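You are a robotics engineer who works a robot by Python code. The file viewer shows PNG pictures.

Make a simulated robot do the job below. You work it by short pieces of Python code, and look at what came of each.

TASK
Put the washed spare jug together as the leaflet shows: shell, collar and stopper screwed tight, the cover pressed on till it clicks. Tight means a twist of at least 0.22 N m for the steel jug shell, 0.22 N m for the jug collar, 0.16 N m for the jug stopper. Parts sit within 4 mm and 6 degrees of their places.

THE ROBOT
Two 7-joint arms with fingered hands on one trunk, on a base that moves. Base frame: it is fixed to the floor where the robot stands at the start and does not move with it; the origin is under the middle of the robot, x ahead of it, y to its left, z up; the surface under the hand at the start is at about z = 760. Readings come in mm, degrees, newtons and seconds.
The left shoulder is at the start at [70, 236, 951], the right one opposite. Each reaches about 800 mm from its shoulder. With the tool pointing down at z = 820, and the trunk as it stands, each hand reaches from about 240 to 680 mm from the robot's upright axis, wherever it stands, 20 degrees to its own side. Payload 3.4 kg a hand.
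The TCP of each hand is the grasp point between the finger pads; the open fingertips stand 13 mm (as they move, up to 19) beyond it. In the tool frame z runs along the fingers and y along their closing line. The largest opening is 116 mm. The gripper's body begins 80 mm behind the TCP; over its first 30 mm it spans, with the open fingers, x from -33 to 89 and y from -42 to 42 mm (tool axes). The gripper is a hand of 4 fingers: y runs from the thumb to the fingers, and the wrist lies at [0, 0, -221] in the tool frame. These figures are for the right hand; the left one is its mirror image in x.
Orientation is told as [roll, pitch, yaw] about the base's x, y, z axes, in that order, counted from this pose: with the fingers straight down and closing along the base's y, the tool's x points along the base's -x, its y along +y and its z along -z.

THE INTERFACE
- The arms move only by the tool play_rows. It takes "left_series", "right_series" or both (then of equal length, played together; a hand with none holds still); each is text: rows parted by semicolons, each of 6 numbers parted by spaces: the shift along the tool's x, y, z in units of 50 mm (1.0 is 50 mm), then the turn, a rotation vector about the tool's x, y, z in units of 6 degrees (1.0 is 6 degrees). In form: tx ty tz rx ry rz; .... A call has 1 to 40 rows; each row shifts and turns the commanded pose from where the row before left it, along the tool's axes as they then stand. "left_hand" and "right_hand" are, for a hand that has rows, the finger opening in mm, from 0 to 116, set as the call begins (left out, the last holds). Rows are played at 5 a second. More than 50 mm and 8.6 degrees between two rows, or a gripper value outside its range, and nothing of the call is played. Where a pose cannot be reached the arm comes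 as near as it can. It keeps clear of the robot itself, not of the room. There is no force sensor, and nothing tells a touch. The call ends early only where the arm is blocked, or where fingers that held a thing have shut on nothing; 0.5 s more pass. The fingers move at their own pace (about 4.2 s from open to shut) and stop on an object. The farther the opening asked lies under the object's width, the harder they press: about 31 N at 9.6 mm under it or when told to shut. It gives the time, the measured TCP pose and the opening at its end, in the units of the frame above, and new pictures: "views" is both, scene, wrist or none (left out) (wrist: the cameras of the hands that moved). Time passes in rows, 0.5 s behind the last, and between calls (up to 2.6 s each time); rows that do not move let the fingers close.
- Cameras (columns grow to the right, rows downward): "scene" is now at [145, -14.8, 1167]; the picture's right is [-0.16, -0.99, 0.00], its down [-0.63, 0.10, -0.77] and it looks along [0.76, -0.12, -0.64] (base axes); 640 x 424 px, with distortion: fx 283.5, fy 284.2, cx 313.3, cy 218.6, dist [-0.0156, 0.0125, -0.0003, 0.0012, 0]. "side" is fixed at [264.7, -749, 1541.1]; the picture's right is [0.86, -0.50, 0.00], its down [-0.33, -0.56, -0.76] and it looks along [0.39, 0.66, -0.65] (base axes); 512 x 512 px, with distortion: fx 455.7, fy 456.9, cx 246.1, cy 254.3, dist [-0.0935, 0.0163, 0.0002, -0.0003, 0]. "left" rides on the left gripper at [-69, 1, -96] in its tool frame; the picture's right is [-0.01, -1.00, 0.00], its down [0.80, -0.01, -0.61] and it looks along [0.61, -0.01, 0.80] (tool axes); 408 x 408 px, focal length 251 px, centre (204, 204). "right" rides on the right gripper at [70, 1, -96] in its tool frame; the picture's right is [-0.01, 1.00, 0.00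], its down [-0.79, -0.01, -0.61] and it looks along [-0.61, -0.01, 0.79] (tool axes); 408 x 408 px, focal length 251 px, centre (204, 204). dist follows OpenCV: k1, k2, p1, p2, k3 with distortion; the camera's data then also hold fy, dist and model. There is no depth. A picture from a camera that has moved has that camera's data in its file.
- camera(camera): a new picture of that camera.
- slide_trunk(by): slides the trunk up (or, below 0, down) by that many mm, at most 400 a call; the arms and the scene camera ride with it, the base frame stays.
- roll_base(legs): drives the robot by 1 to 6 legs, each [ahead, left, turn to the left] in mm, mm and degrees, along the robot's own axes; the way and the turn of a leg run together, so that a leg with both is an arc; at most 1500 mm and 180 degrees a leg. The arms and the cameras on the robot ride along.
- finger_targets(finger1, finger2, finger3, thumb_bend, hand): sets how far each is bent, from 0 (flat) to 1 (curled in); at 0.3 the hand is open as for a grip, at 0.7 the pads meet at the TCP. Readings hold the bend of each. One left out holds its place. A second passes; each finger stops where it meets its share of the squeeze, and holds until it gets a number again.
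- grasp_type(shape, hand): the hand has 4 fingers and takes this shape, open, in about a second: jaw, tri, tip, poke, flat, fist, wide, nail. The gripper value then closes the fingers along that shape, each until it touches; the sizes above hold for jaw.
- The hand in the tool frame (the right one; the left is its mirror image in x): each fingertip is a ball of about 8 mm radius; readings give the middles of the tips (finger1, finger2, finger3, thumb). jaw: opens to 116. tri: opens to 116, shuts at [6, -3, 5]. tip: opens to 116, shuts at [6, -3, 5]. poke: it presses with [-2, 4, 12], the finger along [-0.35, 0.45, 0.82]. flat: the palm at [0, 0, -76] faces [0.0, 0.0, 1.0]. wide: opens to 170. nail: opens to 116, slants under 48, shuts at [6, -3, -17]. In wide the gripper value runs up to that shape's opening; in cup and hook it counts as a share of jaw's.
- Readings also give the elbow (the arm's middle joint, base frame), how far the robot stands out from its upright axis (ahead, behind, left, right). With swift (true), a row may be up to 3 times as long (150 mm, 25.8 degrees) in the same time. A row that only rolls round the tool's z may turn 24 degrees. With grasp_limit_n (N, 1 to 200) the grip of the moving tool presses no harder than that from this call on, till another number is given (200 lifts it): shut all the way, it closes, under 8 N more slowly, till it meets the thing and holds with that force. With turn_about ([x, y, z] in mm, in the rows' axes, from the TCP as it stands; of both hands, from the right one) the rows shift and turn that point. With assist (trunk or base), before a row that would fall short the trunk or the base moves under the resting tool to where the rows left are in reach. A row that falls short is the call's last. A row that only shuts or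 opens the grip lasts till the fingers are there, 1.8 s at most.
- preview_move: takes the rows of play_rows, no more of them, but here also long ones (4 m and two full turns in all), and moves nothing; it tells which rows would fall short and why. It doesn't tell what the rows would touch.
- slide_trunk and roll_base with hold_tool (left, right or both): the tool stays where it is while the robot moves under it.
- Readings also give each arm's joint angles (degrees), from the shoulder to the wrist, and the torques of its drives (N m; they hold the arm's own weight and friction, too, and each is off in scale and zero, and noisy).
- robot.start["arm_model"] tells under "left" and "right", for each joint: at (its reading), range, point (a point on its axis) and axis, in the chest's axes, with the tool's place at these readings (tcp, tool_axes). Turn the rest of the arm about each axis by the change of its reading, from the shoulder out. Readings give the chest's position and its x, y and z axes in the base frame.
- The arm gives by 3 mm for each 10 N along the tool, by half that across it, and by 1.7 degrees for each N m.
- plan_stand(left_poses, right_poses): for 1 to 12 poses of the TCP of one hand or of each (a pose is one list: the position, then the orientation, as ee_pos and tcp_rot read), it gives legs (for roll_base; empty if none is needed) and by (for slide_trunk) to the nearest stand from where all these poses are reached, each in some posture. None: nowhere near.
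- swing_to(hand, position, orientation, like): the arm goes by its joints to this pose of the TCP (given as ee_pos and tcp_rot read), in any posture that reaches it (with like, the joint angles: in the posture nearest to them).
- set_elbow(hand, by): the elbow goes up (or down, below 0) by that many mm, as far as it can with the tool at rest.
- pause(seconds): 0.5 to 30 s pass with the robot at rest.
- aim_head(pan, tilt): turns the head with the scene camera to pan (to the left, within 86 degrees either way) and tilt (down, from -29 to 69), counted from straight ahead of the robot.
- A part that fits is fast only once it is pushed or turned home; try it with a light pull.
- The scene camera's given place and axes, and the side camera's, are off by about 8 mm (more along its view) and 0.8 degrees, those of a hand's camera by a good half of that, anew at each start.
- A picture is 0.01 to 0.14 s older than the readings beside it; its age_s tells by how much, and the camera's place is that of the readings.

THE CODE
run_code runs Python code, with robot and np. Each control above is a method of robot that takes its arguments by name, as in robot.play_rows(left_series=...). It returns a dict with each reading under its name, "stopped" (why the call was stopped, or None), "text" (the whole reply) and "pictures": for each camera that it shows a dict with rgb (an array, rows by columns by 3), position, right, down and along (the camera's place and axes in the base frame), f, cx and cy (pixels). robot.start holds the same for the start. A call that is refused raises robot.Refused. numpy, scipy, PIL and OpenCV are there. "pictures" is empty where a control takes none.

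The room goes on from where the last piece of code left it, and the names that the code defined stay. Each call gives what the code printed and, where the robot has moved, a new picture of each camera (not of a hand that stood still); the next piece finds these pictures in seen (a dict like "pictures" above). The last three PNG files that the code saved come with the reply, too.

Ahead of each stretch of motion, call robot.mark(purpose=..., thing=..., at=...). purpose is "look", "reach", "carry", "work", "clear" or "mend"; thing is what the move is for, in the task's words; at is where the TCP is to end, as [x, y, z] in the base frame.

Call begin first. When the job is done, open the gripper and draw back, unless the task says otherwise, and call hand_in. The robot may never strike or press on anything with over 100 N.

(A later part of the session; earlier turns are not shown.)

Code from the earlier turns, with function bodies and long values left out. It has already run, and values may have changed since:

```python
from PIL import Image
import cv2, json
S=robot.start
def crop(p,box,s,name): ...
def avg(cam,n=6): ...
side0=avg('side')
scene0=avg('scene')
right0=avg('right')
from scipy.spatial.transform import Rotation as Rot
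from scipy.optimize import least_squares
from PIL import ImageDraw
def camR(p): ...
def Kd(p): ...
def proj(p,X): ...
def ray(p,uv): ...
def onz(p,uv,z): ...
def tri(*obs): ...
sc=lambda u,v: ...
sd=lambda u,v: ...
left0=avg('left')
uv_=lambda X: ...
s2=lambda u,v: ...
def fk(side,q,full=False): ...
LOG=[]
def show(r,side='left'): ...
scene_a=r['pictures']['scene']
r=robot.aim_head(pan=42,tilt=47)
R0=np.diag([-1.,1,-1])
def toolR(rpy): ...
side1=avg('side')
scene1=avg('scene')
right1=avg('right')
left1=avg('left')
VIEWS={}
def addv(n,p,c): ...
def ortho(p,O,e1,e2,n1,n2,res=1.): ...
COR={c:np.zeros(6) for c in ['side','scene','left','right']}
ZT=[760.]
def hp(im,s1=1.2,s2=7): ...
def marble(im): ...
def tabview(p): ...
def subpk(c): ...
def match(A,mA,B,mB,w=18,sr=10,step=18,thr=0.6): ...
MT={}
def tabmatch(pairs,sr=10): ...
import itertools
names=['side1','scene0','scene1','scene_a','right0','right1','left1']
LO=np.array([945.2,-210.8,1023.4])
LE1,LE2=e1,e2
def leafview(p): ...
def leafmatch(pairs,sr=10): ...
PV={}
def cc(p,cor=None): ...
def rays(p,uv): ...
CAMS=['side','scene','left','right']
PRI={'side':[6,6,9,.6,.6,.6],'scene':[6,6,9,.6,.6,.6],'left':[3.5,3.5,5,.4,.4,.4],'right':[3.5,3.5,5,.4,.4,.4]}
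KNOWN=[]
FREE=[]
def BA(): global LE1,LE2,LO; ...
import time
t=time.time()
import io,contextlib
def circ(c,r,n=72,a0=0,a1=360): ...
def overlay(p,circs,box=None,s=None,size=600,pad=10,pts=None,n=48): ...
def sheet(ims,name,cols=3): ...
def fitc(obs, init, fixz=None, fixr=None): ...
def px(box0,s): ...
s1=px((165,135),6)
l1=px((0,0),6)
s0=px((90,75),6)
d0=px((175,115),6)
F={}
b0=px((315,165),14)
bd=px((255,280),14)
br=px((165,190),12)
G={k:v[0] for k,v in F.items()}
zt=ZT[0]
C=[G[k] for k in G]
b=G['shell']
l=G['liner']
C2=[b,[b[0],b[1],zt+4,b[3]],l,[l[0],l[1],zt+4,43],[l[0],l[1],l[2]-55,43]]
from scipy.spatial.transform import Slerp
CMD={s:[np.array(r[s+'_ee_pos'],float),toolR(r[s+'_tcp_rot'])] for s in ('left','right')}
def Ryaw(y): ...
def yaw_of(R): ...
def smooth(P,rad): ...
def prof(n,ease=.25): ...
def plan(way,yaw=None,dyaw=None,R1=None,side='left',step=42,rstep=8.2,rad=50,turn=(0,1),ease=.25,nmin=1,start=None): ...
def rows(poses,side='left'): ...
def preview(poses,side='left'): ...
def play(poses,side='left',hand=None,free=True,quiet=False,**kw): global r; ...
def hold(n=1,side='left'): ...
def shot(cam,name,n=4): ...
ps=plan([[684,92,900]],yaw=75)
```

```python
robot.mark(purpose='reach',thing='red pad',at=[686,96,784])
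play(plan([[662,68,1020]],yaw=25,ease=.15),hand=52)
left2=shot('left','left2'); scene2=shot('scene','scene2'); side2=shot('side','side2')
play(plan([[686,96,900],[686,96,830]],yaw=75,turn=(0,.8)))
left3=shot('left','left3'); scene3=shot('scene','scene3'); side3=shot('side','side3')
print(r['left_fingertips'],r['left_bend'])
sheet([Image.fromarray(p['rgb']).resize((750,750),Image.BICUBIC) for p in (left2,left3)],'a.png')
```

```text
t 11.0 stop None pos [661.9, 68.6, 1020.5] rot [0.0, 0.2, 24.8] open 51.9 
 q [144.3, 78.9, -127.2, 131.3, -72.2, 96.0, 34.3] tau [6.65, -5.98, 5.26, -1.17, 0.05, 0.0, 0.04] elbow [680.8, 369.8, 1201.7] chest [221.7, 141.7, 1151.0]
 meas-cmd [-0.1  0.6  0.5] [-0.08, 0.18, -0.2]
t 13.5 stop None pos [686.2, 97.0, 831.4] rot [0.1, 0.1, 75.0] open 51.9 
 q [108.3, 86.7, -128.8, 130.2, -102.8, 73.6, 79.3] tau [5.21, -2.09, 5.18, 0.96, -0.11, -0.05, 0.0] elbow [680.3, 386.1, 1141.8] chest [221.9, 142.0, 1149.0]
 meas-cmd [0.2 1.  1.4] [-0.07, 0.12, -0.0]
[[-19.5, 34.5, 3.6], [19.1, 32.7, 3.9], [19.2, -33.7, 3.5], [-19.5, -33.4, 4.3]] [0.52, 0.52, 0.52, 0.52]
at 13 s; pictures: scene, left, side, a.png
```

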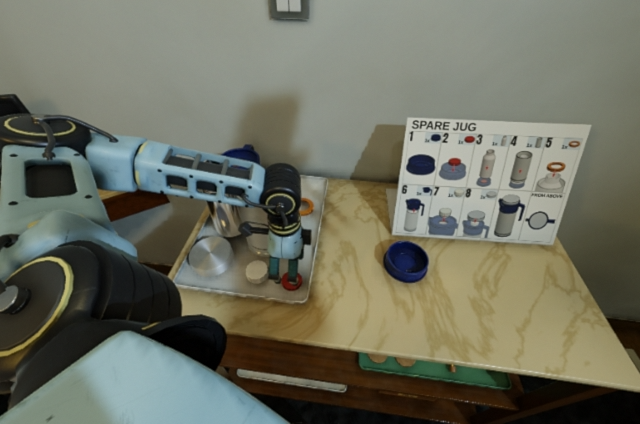

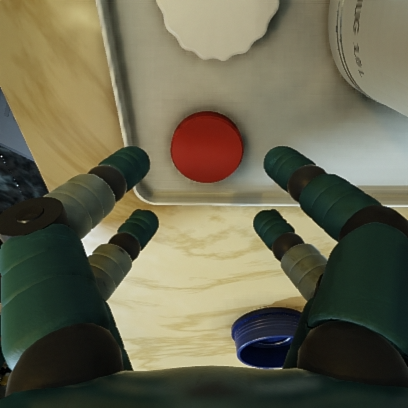

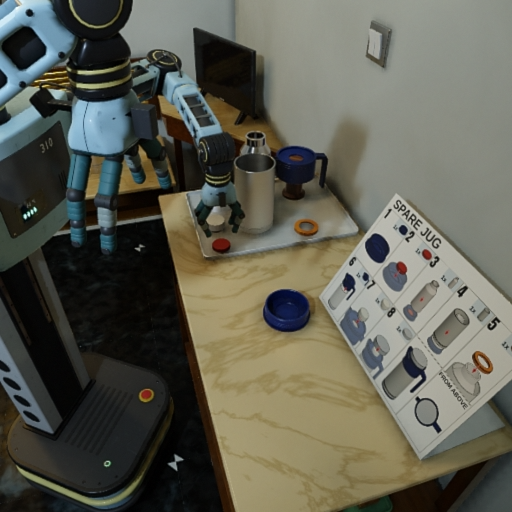

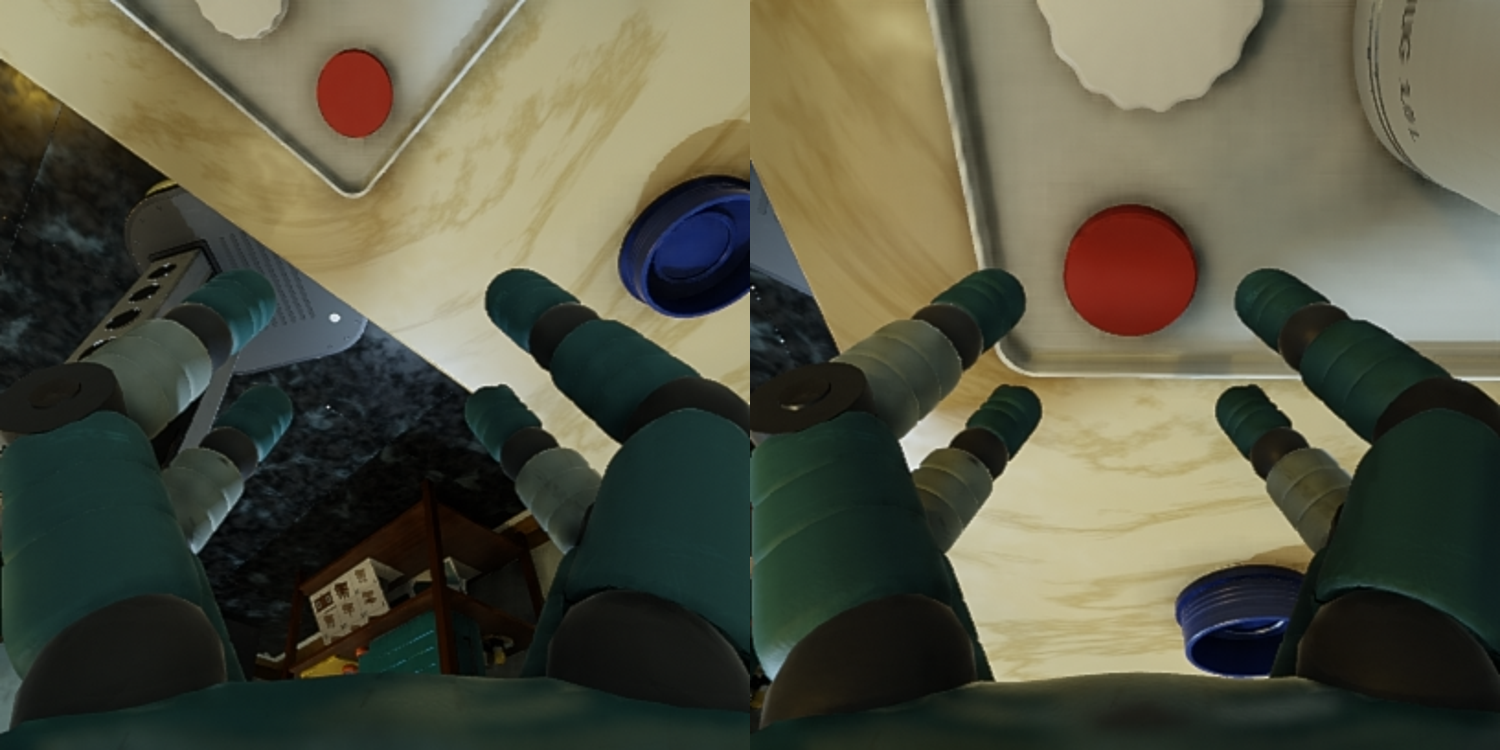

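```python
ref=['side1','scene1','scene0','right0']
tabmatch([(a,b) for a in ref for b in ('left2','left3')]+[('left2','left3'),('left1','left2'),('left1','left3')],sr=5)
BA()
crop(left3,(90,130,320,250),6.5,'a.png')
crop(left2,(325,85,408,185),10,'b.png')
crop(left3,(220,295,320,380),10,'c.png')
```

```text
side1 left2 13 [3.8 2.1] [0.2 0.3]
side1 left3 28 [ 1.2 -1.2] [2.6 0.7]
scene1 left2 13 [3.7 2.2] [0.2 0.3]
scene1 left3 29 [ 1.3 -1.1] [2.7 1.4]
scene0 left2 12 [3.8 2.2] [0.2 0.4]
scene0 left3 22 [ 1.5 -1.4] [2.3 1.1]
right0 left2 12 [3.8 2.1] [0.2 0.3]
right0 left3 24 [ 1.4 -1.3] [2.4 0.8]
left2 left3 6 [ 1.3 -2.5] [0.4 0.3]
side [1.78, 1.65, 5.11, 0.21, -0.16, -0.08] +- [1.66, 1.78, 2.27, 0.03, 0.09, 0.08]
scene [3.88, 1.47, -5.09, -0.09, -0.15, 0.17] +- [0.72, 1.73, 1.66, 0.05, 0.1, 0.09]
left [-0.21, -4.08, -3.14, 0.55, 0.17, -0.32] +- [1.04, 1.5, 1.86, 0.09, 0.12, 0.11]
right [-0.48, -0.56, -5.07, 0.32, -0.08, 0.35] +- [0.83, 1.46, 1.9, 0.07, 0.1, 0.1]
zt 759.02 2.21 rms 0.263
  left1 [0.06, 0.06, 0.1, 0.02, -0.01, -0.01]
  left2 [-0.18, -0.15, 0.15, -0.0, 0.02, 0.02]
  left3 [0.12, -0.03, -0.3, 0.01, -0.0, -0.03]
  right0 [-0.32, 0.02, -0.63, -0.03, 0.04, -0.0]
  right1 [0.3, -0.03, 0.56, 0.05, -0.04, 0.02]
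  scene0 [-0.11, -0.3, 0.05, 0.02, -0.01, -0.0]
  scene1 [0.19, 0.6, 0.15, 0.0, 0.0, 0.03]
  scene_a [-0.03, -0.27, -0.23, 0.02, 0.03, -0.02]
at 13 s; pictures: a.png, b.png, c.png
```

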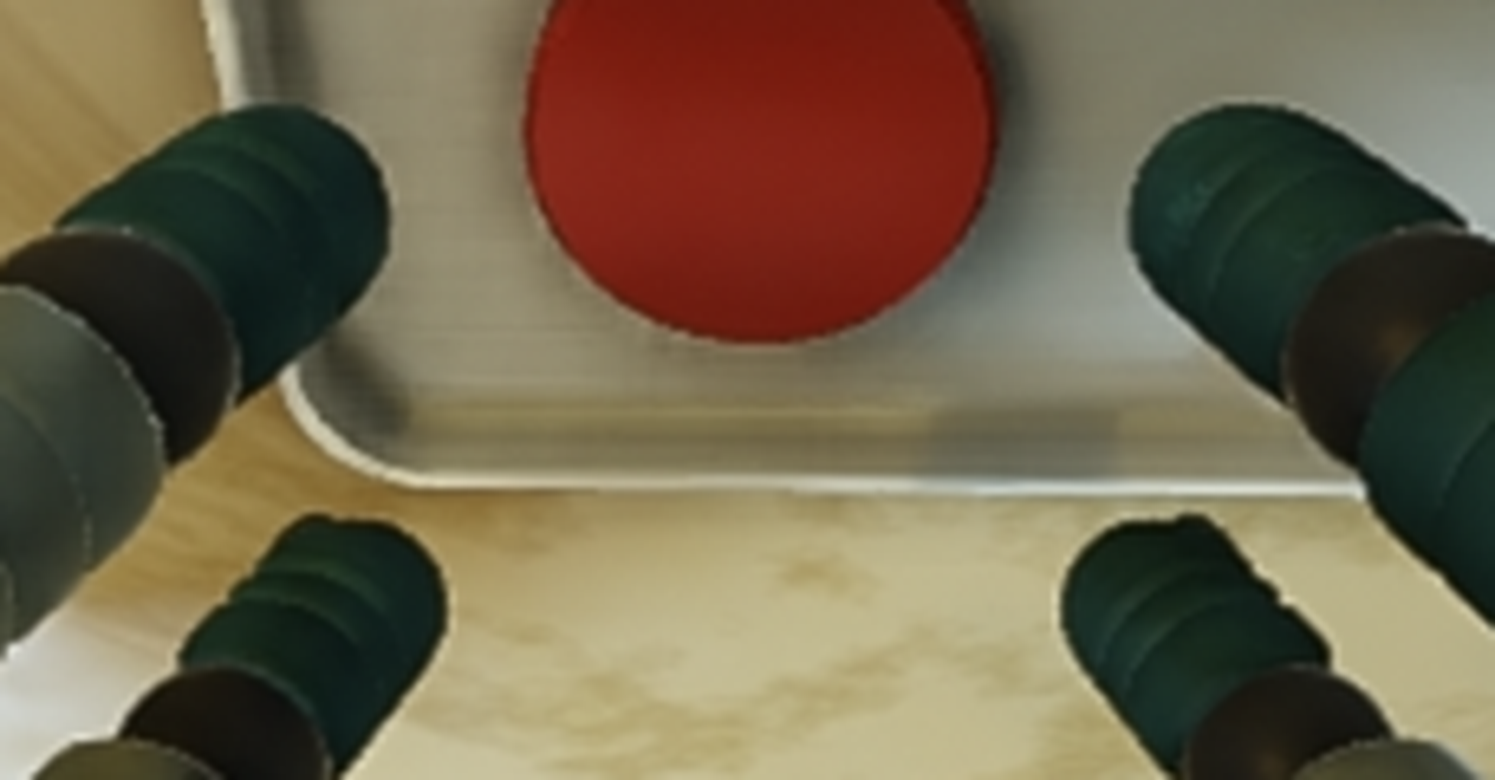

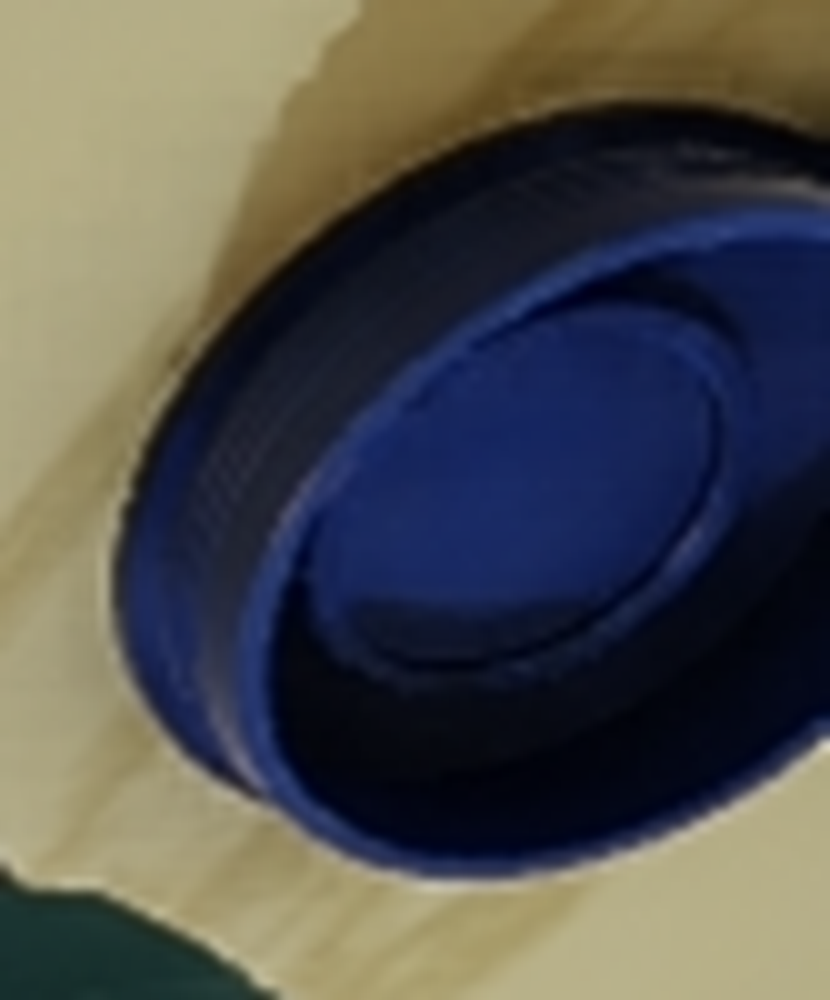

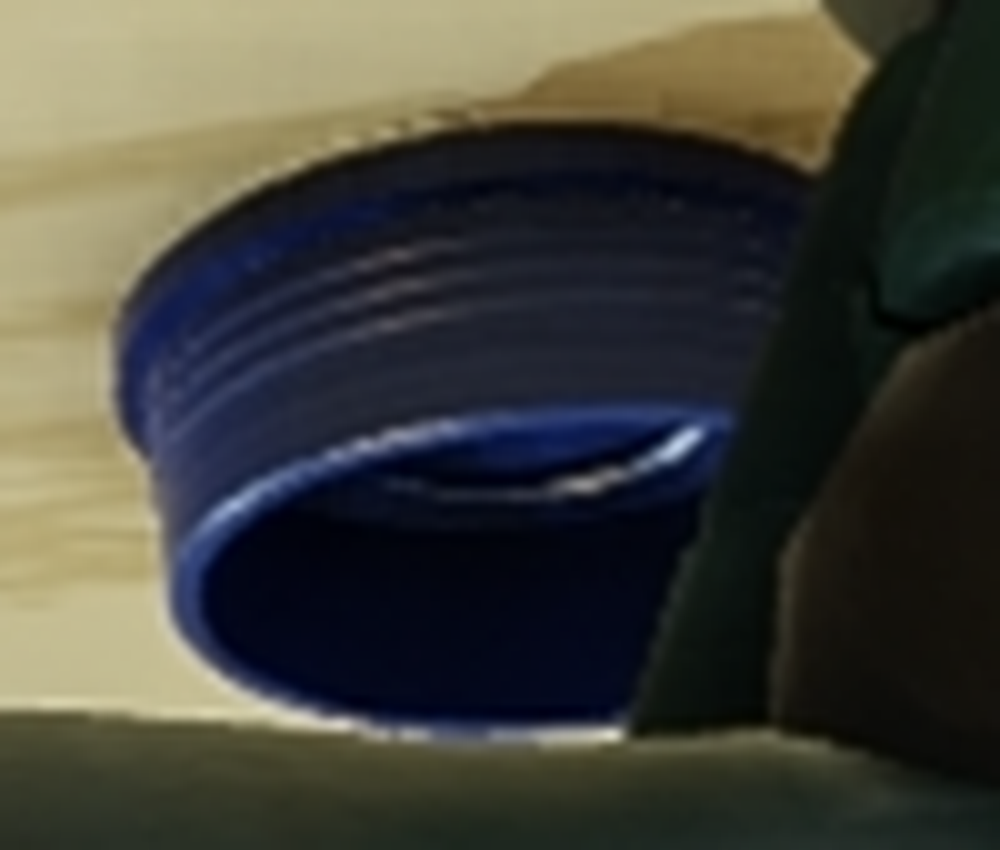

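```python
left0['r']=S; left1['r']=LOG[2]
def mount(p):
    rr=p['r']; Rt=toolR(rr['left_tcp_rot']); return Rt.T@(p['position']-np.array(rr['left_ee_pos'])), camR(p)@Rt
for p in (left0,left1,left2,left3):
    a,b=mount(p); print(a,np.round(Rot.from_matrix(b).as_euler('xyz',degrees=True),2).tolist())
print([robot.camera(camera='left')['pictures']['left']['position'] for i in range(3)])
ms=[mount(p) for p in (left0,left1,left2,left3)]
MR=Rot.from_matrix([m[1] for m in ms]).mean().as_matrix(); MP=np.array([-69.3,1.1,-96.2])
def toolcam(p,cor=None):
    q=dict(p); q['position']=MP; q['right'],q['down'],q['along']=MR; q['name']=None
    return cc(q,COR['left'] if cor is None else cor)
f3=px((90,130),6.5)
TIPS=[((-19,34,4),f3(280,103,390,215,355,135)),((-19,-34,4),f3(1245,103,1130,215,1165,137)),((19,34,4),f3(365,517,447,605,422,542)),((19,-34,4),f3(1140,520,1061,607,1086,544))]
q=toolcam(left3)
for c,uv in TIPS: print(c,np.linalg.norm(np.cross(rays(q,uv),np.array(c)-q['position']),axis=1))
def onx(q,uv,x):
    v=rays(q,uv); return q['position']+v*((x-q['position'][0])/v[:,0])[:,None]
h=px((0,0),750/408)
print(onx(q,h(200,335,562,335,55,400,705,420),-19)); print(onx(q,h(230,452,531,452),19))
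print(onx(toolcam(left1),[[63,163],[57,180],[25,222],[353,163],[357,182],[385,225]],-19))
```

```text
[-70.4   1.3 -96.9] [-0.71, -37.25, 90.86]
[-69.6   2.  -97.9] [-0.51, -37.4, 90.7]
[-69.2  -0.1 -97.3] [-0.32, -37.41, 90.58]
[-68.8   0.8 -96.7] [-0.31, -37.26, 90.59]
[array([703.4, 163.8, 928. ]), array([703.4, 163.8, 928. ]), array([703.4, 163.8, 928. ])]
(-19, 34, 4) [8.5 8.3 8.8]
(-19, -34, 4) [8.6 8.1 8.6]
(19, 34, 4) [9.5 8.4 9.5]
(19, -34, 4) [9.4 8.4 9.5]
[[-19.   39.8 -10.3]
 [-19.  -40.2 -10.1]
 [-19.   59.7 -32.3]
 [-19.  -56.5 -37.4]]
[[ 19.   40.6  -9.9]
 [ 19.  -41.4  -9.8]]
[[-19.   65.    5.2]
 [-19.   61.1  -9.1]
 [-19.   59.9 -34.7]
 [-19.  -67.2   5.8]
 [-19.  -61.3 -10.2]
 [-19.  -58.  -36. ]]
at 13 s; pictures: none, as the robot has not moved
```

```python
def redness(im):
    f=im.astype(np.float32); return (f[...,0]-f[...,1])
def contour(p,fn,near,thr=None,R=60):
    g=fn(p['rgb']); u0,v0=np.round(proj(cc(p),near)[0]).astype(int)
    x0,y0=max(0,u0-R),max(0,v0-R); g=g[y0:v0+R,x0:u0+R]; k=6
    G_=cv2.resize(g.astype(np.float32),None,fx=k,fy=k,interpolation=cv2.INTER_LINEAR)
    cs,_=cv2.findContours((G_>thr).astype(np.uint8),cv2.RETR_EXTERNAL,cv2.CHAIN_APPROX_NONE)
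    pt=(float((u0-x0)*k),float((v0-y0)*k))
    c=max(cs,key=lambda c:cv2.pointPolygonTest(c,pt,True)).reshape(-1,2)
    c=c[np.linspace(0,len(c)-1,60).astype(int)]
    return (c+.5)/k-.5+[x0,y0]
def hulldist(q,uv,circs):
    P=np.vstack([proj(q,circ(c[:3],c[3],120)) for c in circs])
    t=np.linspace(0,2*np.pi,360,endpoint=False); N=np.c_[np.cos(t),np.sin(t)]
    return (uv@N.T-(P@N.T).max(0)).max(1)
def fitsil(obs,model,x0):
    s=least_squares(lambda x:np.concatenate([hulldist(q,uv,model(x)) for q,uv in obs]),np.array(x0,float),loss='soft_l1',f_scale=.3,diff_step=None,x_scale=1.)
    return s.x,round(float(np.median(abs(s.fun))),2)
def rg(im):
    f=im.astype(np.float32)+4; return (f[...,0]-1.9*f[...,1])
padm=lambda x:[[x[0],x[1],x[2],x[3]],[x[0],x[1],x[2]-x[4],x[3]]]
ob={p['name']:(cc(p),contour(p,redness,G['pad'][:3],thr=45)) for p in (left1,left2,left3,scene0,scene1,side0,side1)}
print(fitsil(list(ob.values()),padm,np.r_[G['pad'],9]))
print(fitsil([ob['left2'],ob['left3'],ob['left1']],padm,np.r_[G['pad'],9]))
b2=px((325,85),10); b3=px((220,295),10)
print('rim',fitc([(scene0,b0(148,310,420,165,710,325,420,475)),(side0,bd(147,345,445,125,760,370,450,580)),(right0,br(133,500,430,288,743,510,440,735)),(left2,b2(238,660,480,880,760,205,440,342,700,815,300,818)),(left3,b3(168,590,620,402,300,455,270,697))],G['base']))
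print('rim in',fitc([(left2,b2(270,670,480,850,770,238,460,360,690,790,330,808)),(left3,b3(200,590,620,422,310,480,280,680))],G['base']))
print('ring top in',fitc([(left2,b2(722,420,450,673,650,570,700,360)),(left3,b3(390,482,510,495,660,455)),(right0,br(270,420,440,545,595,420))],[704,-187,768,26]))
print('ring bot in',fitc([(left2,b2(712,420,450,660,640,562)),(left3,b3(420,460,520,472,630,445))],[704,-187,768,26]))
print('flange bot',fitc([(left2,b2(640,100,320,228,150,440)),(left3,b3(560,122,250,210,780,160))],[704,-187,760,53],fixz=ZT[0]))
x=fitsil([ob['left2'],ob['left3'],ob['left1']],padm,np.r_[G['pad'],9])[0]
sheet([overlay(p,padm(x),size=500) for p in (left1,left2,left3,scene0,scene1,side1)],'a.png')
```

```text
(array([686.2,  95.3, 773.6,  24.2,   4.4]), 0.19)
(array([686.2,  95.4, 774. ,  24.1,   6.4]), 0.17)
rim (array([ 702.6, -188.8,  792. ,   49.1]), 0.31)
rim in (array([ 702.4, -187.4,  792.7,   44. ]), 0.21)
ring top in (array([ 702.4, -188.4,  770.7,   26.1]), 0.44)
ring bot in (array([ 703.5, -185.5,  768.6,   26.6]), 0.31)
flange bot (array([ 706. , -185.5,  759. ,   47.8]), 0.54)
at 13 s; pictures: a.png
```

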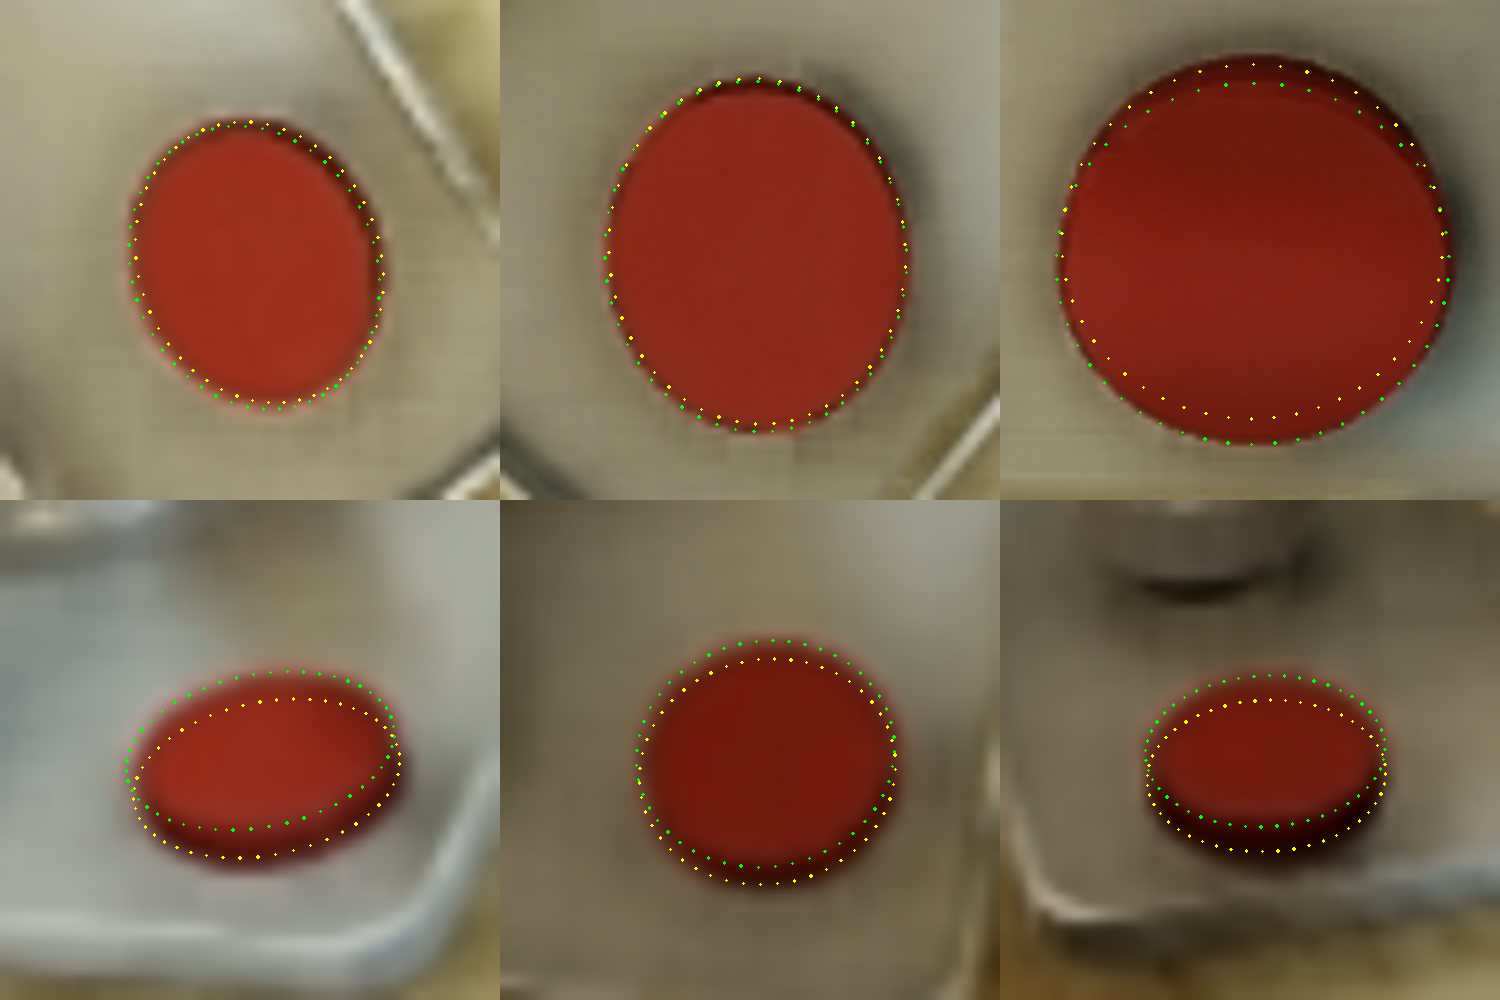

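```python
robot.mark(purpose='reach',thing='red pad',at=[686,95.5,776])
play(plan([[686.2,95.4,775.5]],step=18),hand=47)
left4=shot('left','left4')
play(hold(3),hand=0,grasp_limit_n=10,free=False)
print(r['left_fingertips'],r['left_bend'])
left5=shot('left','left5')
sheet([Image.fromarray(p['rgb']).resize((750,750),Image.BICUBIC) for p in (left4,left5)],'a.png')
```

```text
t 14.8 stop None pos [685.4, 95.5, 779.0] rot [-0.1, -0.1, 75.0] open 46.1 
 q [93.2, 81.5, -124.4, 124.9, -109.0, 64.4, 81.9] tau [3.96, -0.7, 3.55, 0.87, 0.03, 0.05, 0.04] elbow [688.9, 368.3, 1137.9] chest [219.7, 142.6, 1150.8]
 meas-cmd [-0.8  0.1  3.5] [0.07, -0.12, -0.0]
t 16.8 stop None pos [685.8, 95.4, 778.9] rot [0.0, 0.2, 74.8] open 28.6 
 q [93.2, 81.6, -124.4, 124.9, -109.0, 64.2, 81.8] tau [3.89, 0.0, 2.97, 1.4, 0.18, 0.13, -0.01] elbow [688.9, 371.5, 1139.0] chest [220.1, 142.7, 1150.7]
 meas-cmd [-0.1 -0.   2.2] [-0.22, 0.1, -0.2]
[[-18.9, 21.1, 4.1], [19.2, 22.3, 4.0], [18.6, -23.2, 5.1], [-19.5, -23.0, 3.6]] [0.61, 0.6, 0.6, 0.6]
at 17 s; pictures: scene, left, side, a.png
```

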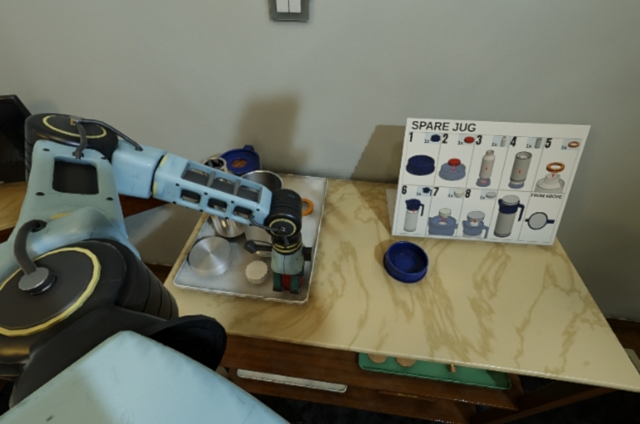

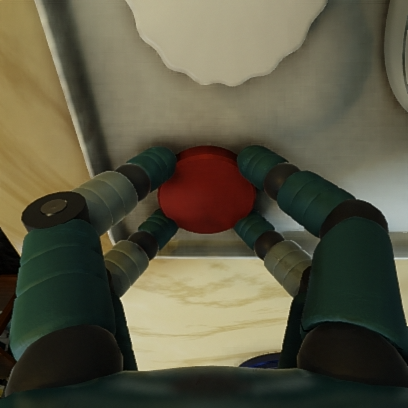

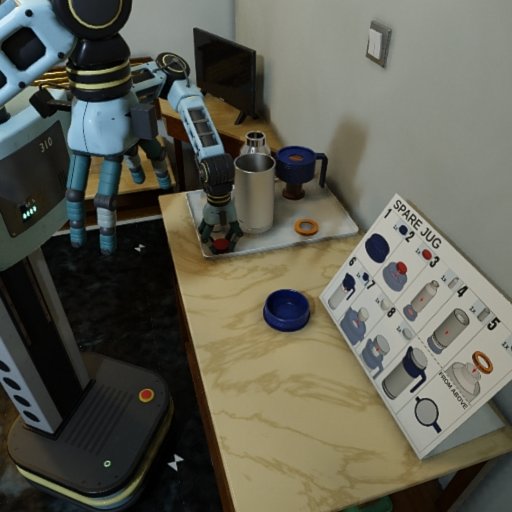

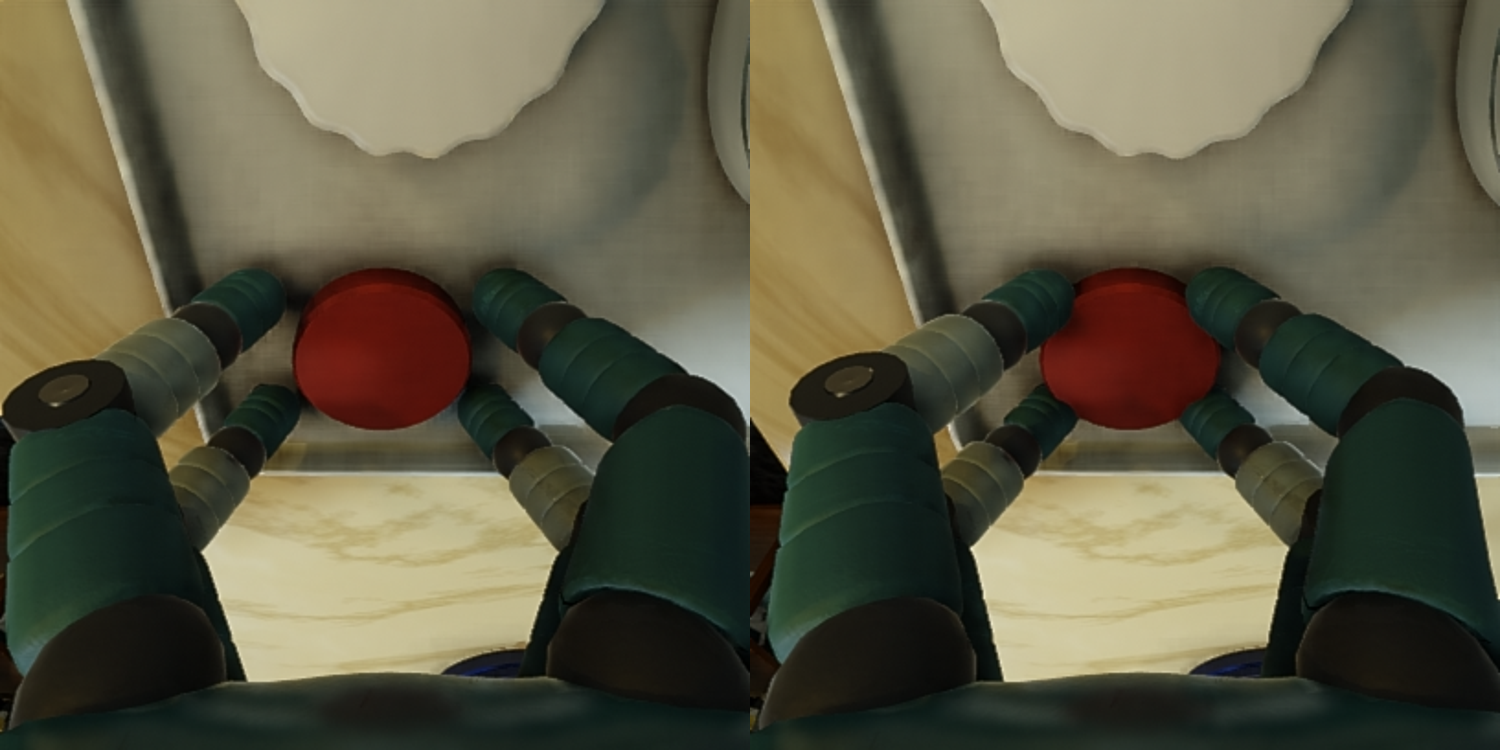

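```python
CMD['left'][0][2]-=1.0
robot.mark(purpose='carry',thing='red pad',at=[702.5,-188,786])
p=CMD['left'][0].copy(); Rr=CMD['left'][1]
ps=[(p+[0,0,4],Rr),(p+[0,0,12],Rr)]
ps+=plan([[p[0],p[1],850],[702.5,-188,850],[702.5,-188,818]],start=ps[-1],rad=35,step=40)
play(ps); print(r['left_fingertips'])
left6=shot('left','left6'); scene6=shot('scene','scene6'); side6=shot('side','side6')
crop(left6,(100,70,320,290),5,'a.png')
```

```text
t 21.1 stop None pos [702.8, -186.6, 817.4] rot [0.1, 0.1, 74.9] open 28.6 
 q [88.5, 25.0, -108.3, 68.2, -84.1, 71.7, 76.8] tau [14.71, 0.52, 5.3, -0.45, -0.02, 0.03, 0.01] elbow [680.8, 106.4, 1135.7] chest [221.1, 140.5, 1148.2]
 meas-cmd [ 0.3  1.4 -0.6] [-0.07, 0.12, -0.1]
[[-18.9, 21.1, 4.1], [19.2, 20.8, 5.4], [18.5, -22.1, 5.1], [-19.5, -23.0, 3.6]]
at 21 s; pictures: scene, left, side, a.png
```

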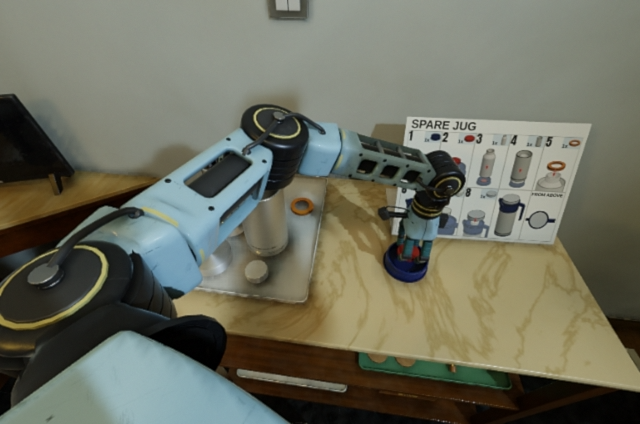

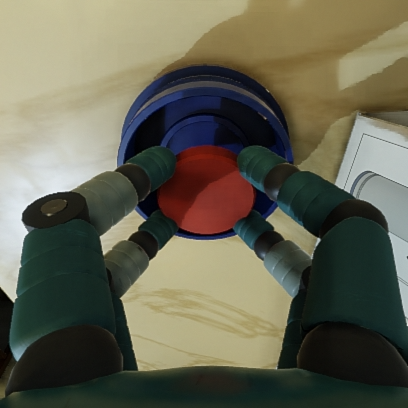

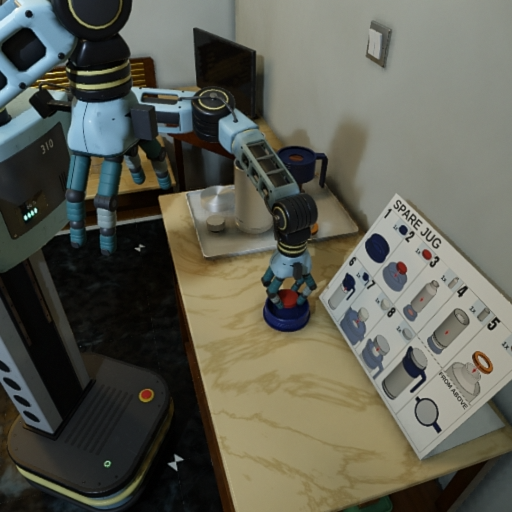

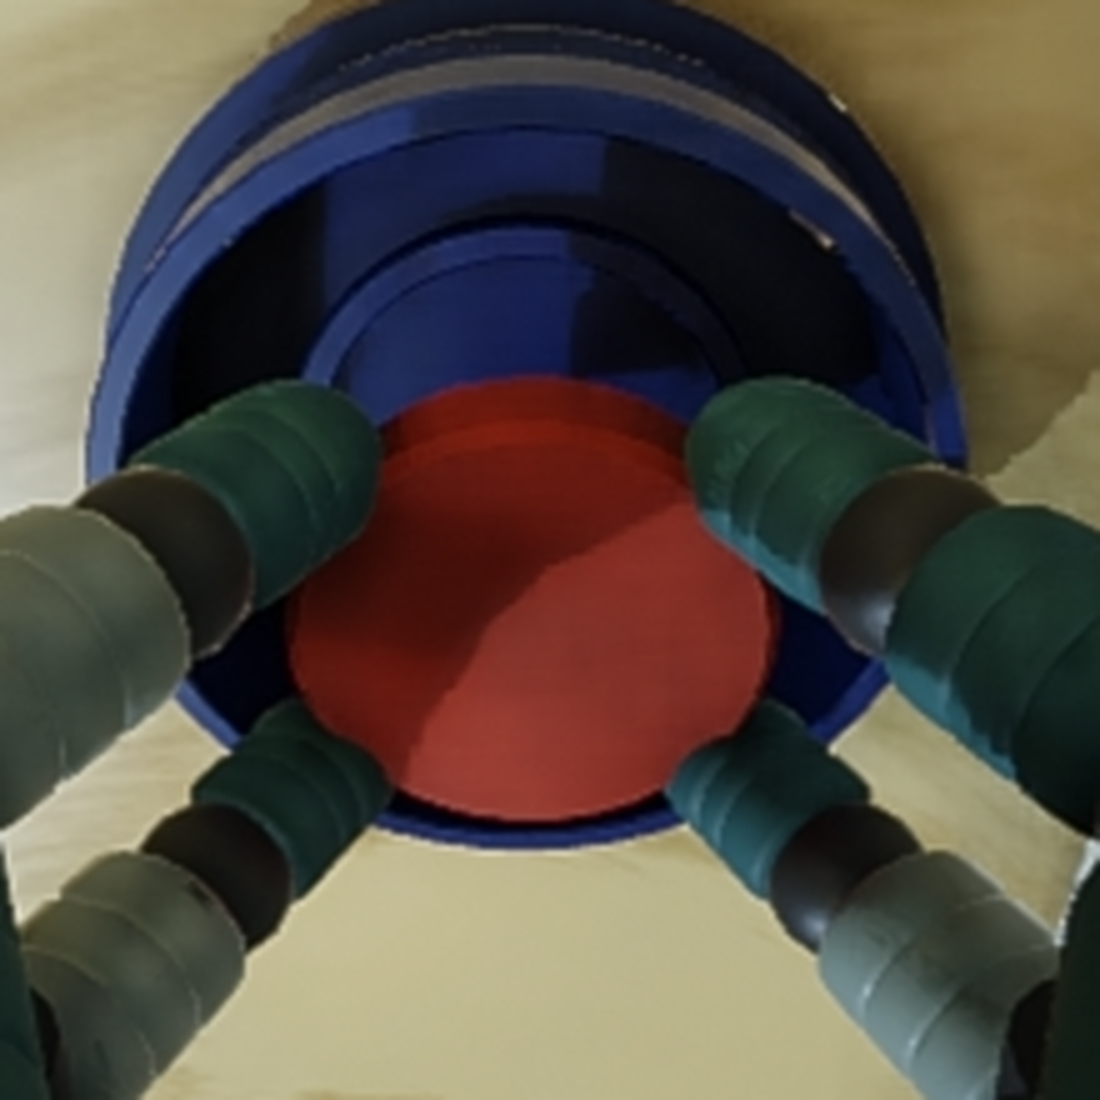

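```python
with contextlib.redirect_stdout(io.StringIO()):
    tabmatch([(a,b) for a in ref+['right1'] for b in ('left2','left3','left6')]+[('left2','left3'),('left1','left2'),('left1','left3'),('left6','left3'),('left6','left2')],sr=4)
BA()
a6=px((100,70),5)
rim6=a6(535,84,86,450,967,445,535,850,200,215,840,205,200,725,870,712)
rin6=a6(535,127,122,440,930,430,280,210,780,208,535,827,230,720,850,700)
ring6=a6(530,253,335,375,718,370,420,285,640,287)
rimobs=[(scene0,b0(148,310,420,165,710,325,420,475)),(side0,bd(147,345,445,125,760,370,450,580)),(right0,br(133,500,430,288,743,510,440,735)),(left2,b2(238,660,480,880,760,205,440,342,700,815,300,818)),(left3,b3(168,590,620,402,300,455,270,697))]
print('rim all',fitc(rimobs+[(left6,rim6)],G['base']))
def fitq(q,uv,init,fixz=None,fixr=None):
    def res(x):
        z=x[2] if fixz is None else fixz; r_=x[3] if fixr is None else fixr
        v=rays(q,uv); X=q['position']+v*((z-q['position'][2])/v[:,2])[:,None]
        return np.r_[np.hypot(*(X[:,:2]-x[:2]).T)-r_,(x-init)*1e-5]
    init=np.array(init,float); s=least_squares(res,init,loss='soft_l1',f_scale=.3); x=s.x.copy()
    if fixz is not None:x[2]=fixz
    if fixr is not None:x[3]=fixr
    return x,round(float(np.sqrt(np.mean(s.fun**2))),2)
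q=toolcam(left6)
for z in (23,25,27): print('rim tool',fitq(q,rim6,[0,0,25,49],fixz=z),fitq(q,rin6,[0,0,25,44],fixz=z))
for z in (44,47,50): print('ring tool',fitq(q,ring6,[0,0,47,26],fixz=z))
for z in (2,3,4): print('pad top',fitq(q,a6(535,441,296,625,770,625,535,821,420,470,650,470),[0,0,3,24],fixz=z))
for z in (11,12.5): print('pad bot',fitq(q,a6(535,375,390,420,680,418,460,385,610,385),[0,0,3,24],fixz=z,fixr=24))
print('world',fitq(cc(left6),rim6,G['base'],fixr=49.1))
```

```text
side [1.63, 1.83, 4.13, 0.21, -0.19, -0.11] +- [1.41, 1.76, 2.05, 0.03, 0.08, 0.06]
scene [3.98, 1.17, -5.33, -0.09, -0.18, 0.14] +- [0.71, 1.71, 1.64, 0.05, 0.08, 0.08]
left [-0.48, -4.06, -3.43, 0.51, 0.11, -0.36] +- [0.78, 1.42, 1.8, 0.07, 0.09, 0.09]
right [-0.81, -0.41, -5.33, 0.32, -0.06, 0.32] +- [0.78, 1.44, 1.87, 0.07, 0.09, 0.09]
zt 759.03 2.19 rms 0.264
  left1 [-0.08, 0.09, 0.12, 0.03, 0.02, 0.0]
  left2 [-0.07, -0.05, 0.32, 0.01, 0.02, 0.01]
  left3 [0.29, 0.14, -0.47, 0.02, -0.01, -0.02]
  left6 [-0.15, -0.3, -0.02, -0.04, -0.02, -0.01]
  right0 [-0.35, -0.05, -0.66, -0.04, 0.04, -0.0]
  right1 [0.32, 0.04, 0.58, 0.06, -0.04, 0.02]
  scene0 [-0.09, -0.15, -0.02, 0.02, -0.01, -0.0]
  scene1 [0.19, 0.52, 0.16, 0.0, 0.0, 0.02]
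  scene_a [-0.05, -0.35, -0.16, 0.02, 0.02, -0.02]
rim all (array([ 703. , -189.5,  792.2,   49.4]), 0.37)
rim tool (array([ 0.7,  0.4, 23. , 48.2]), 0.21) (array([ 0.7,  0.3, 23. , 44.5]), 0.38)
rim tool (array([ 1.9,  0.4, 25. , 49. ]), 0.21) (array([ 2. ,  0.3, 25. , 45.3]), 0.39)
rim tool (array([ 3.2,  0.4, 27. , 49.8]), 0.22) (array([ 3.2,  0.3, 27. , 46. ]), 0.39)
ring tool (array([ 0.7,  0.3, 44. , 25.6]), 0.13)
ring tool (array([ 2.3,  0.3, 47. , 26.2]), 0.13)
ring tool (array([ 3.9,  0.3, 50. , 26.7]), 0.13)
pad top (array([-0.4,  0. ,  2. , 23. ]), 0.15)
pad top (array([ 0.4,  0. ,  3. , 23.2]), 0.15)
pad top (array([ 1.1,  0. ,  4. , 23.5]), 0.15)
pad bot (array([-1.6, -0.2, 11. , 24. ]), 0.07)
pad bot (array([-0.9, -0.2, 12.5, 24. ]), 0.05)
world (array([ 703.1, -188.9,  793.1,   49.1]), 0.19)
at 21 s; pictures: none, as the robot has not moved
```

```python
p,Rr=CMD['left']; t=p+Rr@np.array([2.2,.3,0])
play(plan([t-[0,0,8],t-[0,0,32]],step=9,rad=5),free=False)
left7=shot('left','left7')
robot.mark(purpose='clear',thing='red pad',at=[702,-189,830])
play(hold(2),hand=36,free=False); print(r['left_fingertips'])
left8=shot('left','left8')
sheet([Image.fromarray(p['rgb']).crop((80,80,330,330)).resize((750,750),Image.BICUBIC) for p in (left7,left8)],'a.png')
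```

```text
t 22.8 stop None pos [700.7, -189.4, 786.6] rot [0.1, 0.1, 74.9] open 28.6 
 q [84.9, 22.9, -109.0, 64.5, -85.1, 68.9, 75.8] tau [14.28, 0.49, 5.04, -0.41, -0.05, -0.04, 0.03] elbow [673.9, 103.6, 1115.6] chest [221.0, 140.4, 1148.2]
 meas-cmd [-1.   0.2  0.8] [-0.07, 0.12, -0.07]
t 24.2 stop None pos [700.9, -188.3, 787.1] rot [0.1, 0.1, 74.9] open 35.3 
 q [84.9, 22.9, -108.9, 64.5, -85.1, 69.0, 75.8] tau [13.89, 0.43, 4.37, -0.33, 0.0, 0.07, -0.05] elbow [673.9, 103.6, 1115.6] chest [220.8, 140.5, 1148.2]
 meas-cmd [-0.8  1.3  1.3] [-0.07, 0.12, -0.07]
[[-19.4, 23.5, 4.0], [19.1, 25.9, 4.4], [19.2, -25.6, 5.4], [-18.8, -25.0, 4.5]]
at 24 s; pictures: scene, left, side, a.png
```

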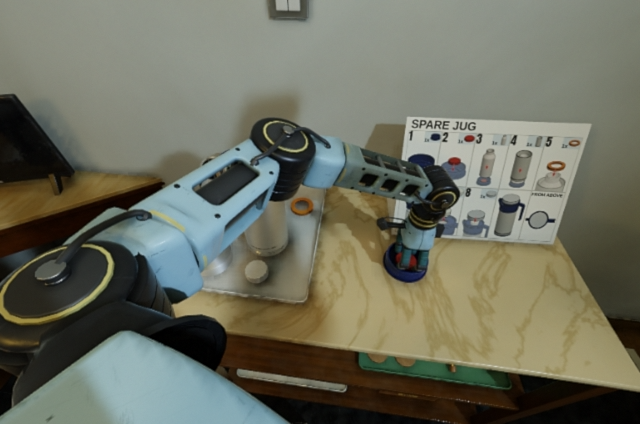

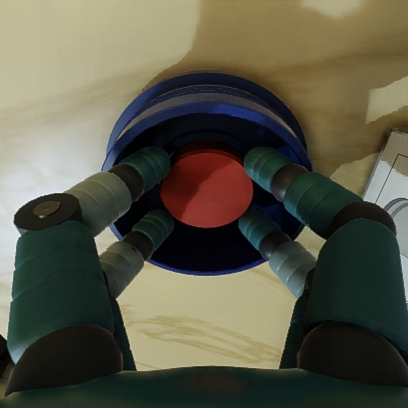

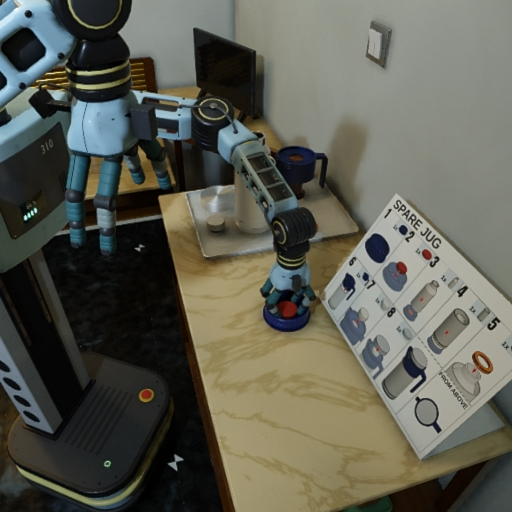

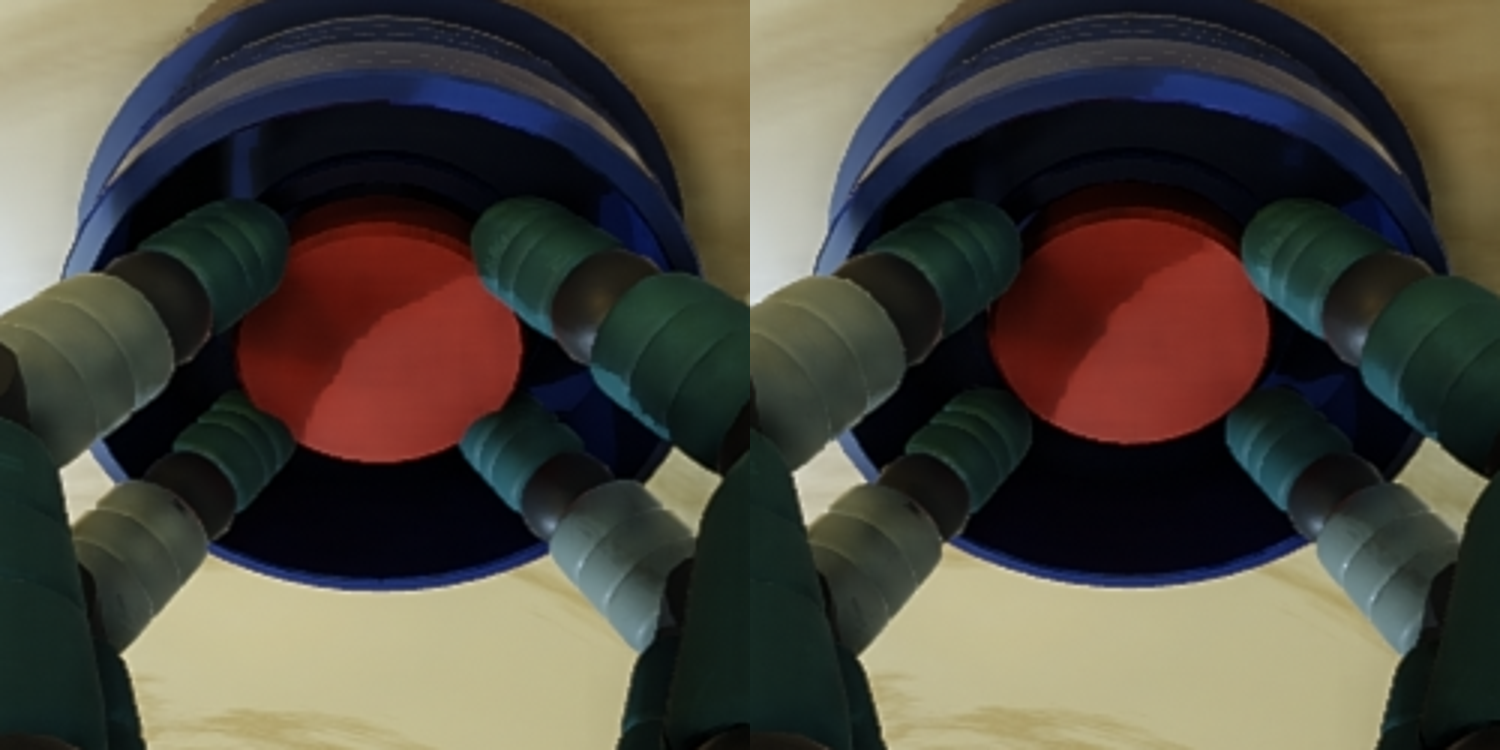

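```python
a8=px((80,80),3)
print('pad top in tool',fitq(toolcam(left8),a8(243,332,518,328,380,443,380,219),[0,0,8,23.2],fixr=23.2))
print('before',fitq(toolcam(left8),a8(240,350,521,348,380,462,380,234),[0,0,8,23.2],fixr=23.2))
print('rim',fitq(toolcam(left8),a8(380,66,380,590,63,275,700,275,100,465,668,455,210,555,555,555),[0,0,-7,49]))
BASECMD=CMD['left'][0][:2].copy()
p=CMD['left'][0]
ps=plan([[p[0],p[1],900],[745,-60,1025],[879.5,245,1040],[879.5,245,1008]],rad=[80,80,30],step=46)
preview(ps)
k=[i for i,(a,b) in enumerate(ps) if a[2]>812][0]+1; print(k,[a for a,b in ps])
```

```text
pad top in tool (array([-0. , -0.1,  7.9, 23.2]), 0.05)
before (array([ 0.2, -0.1,  3.2, 23.2]), 0.06)
rim (array([-74.6,   1.6, -96.5,   0. ]), 0.0)
18 rows; every row is in reach
left fingertips at the last pose, as now bent (base frame): [[860.0, 270.0, 1005.0], [848.0, 234.0, 1005.0], [898.0, 221.0, 1004.0], [907.0, 258.0, 1005.0]]
2 [array([ 701.7, -189.6,  796.8]), array([ 701.7, -189.6,  816.2]), array([ 702.2, -188.2,  844. ]), array([ 704.7, -180.6,  879.4]), array([ 711. , -161.9,  919.5]), array([ 720.2, -134.2,  953.4]), array([ 731. , -102.4,  983.1]), array([ 744.1,  -66.9, 1006.9]), array([ 759.7,  -27.8, 1022.3]), array([ 777.2,   12.9, 1028.6]), array([ 795.2,   53.9, 1030.6]), array([ 813.3,   94.9, 1032.6]), array([ 831.4,  135.9, 1034.6]), array([ 849.4,  176.8, 1036.6]), array([ 864.1,  210.1, 1038.3]), array([ 875.1,  235. , 1034.8]), array([ 879.2,  244.2, 1018.9]), array([ 879.5,  245. , 1008. ])]
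at 24 s; pictures: scene, side
```

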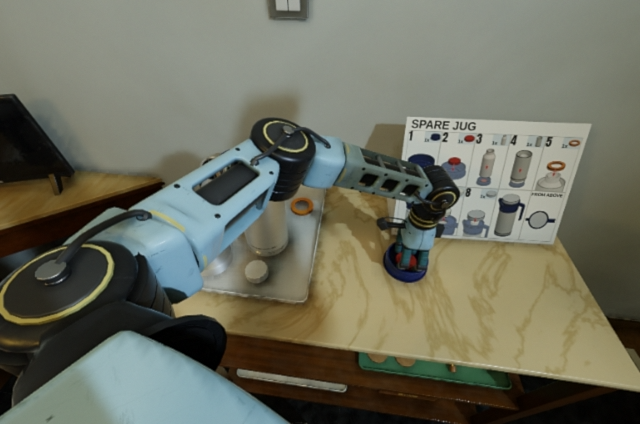

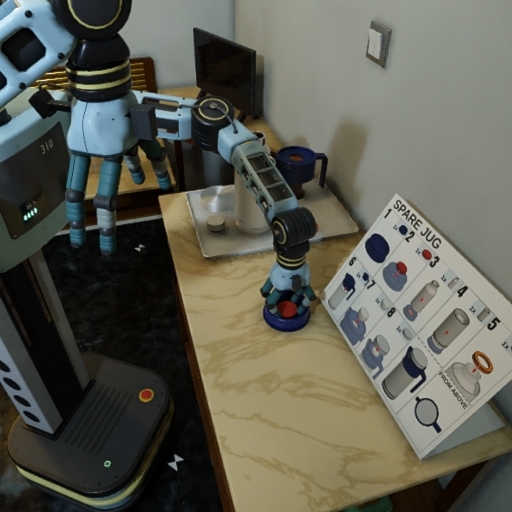

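```python
play(ps[:2],free=False,quiet=True); left9=shot('left','left9')
robot.mark(purpose='reach',thing='jug liner (inner flask)',at=[879.5,245,968])
play(ps[2:],hand=66)
left10=shot('left','left10'); scene10=shot('scene','scene10'); side10=shot('side','side10'); right10=shot('right','right10')
crop(left9,(100,50,320,270),4,'a.png'); crop(left10,(0,0,408,408),3.2,'b.png')
```

```text
t 29.0 stop None pos [878.6, 247.4, 1009.7] rot [-0.1, -0.1, 75.0] open 65.5 
 q [114.6, 98.0, -96.7, 93.0, -92.7, 107.8, 29.1] tau [3.96, -4.58, 5.49, 0.75, -0.08, -0.06, 0.04] elbow [649.7, 428.6, 1141.1] chest [222.3, 143.5, 1147.2]
 meas-cmd [-0.9  2.4  1.7] [0.07, -0.12, 0.03]
at 29 s; pictures: scene, left, side, a.png, b.png
```

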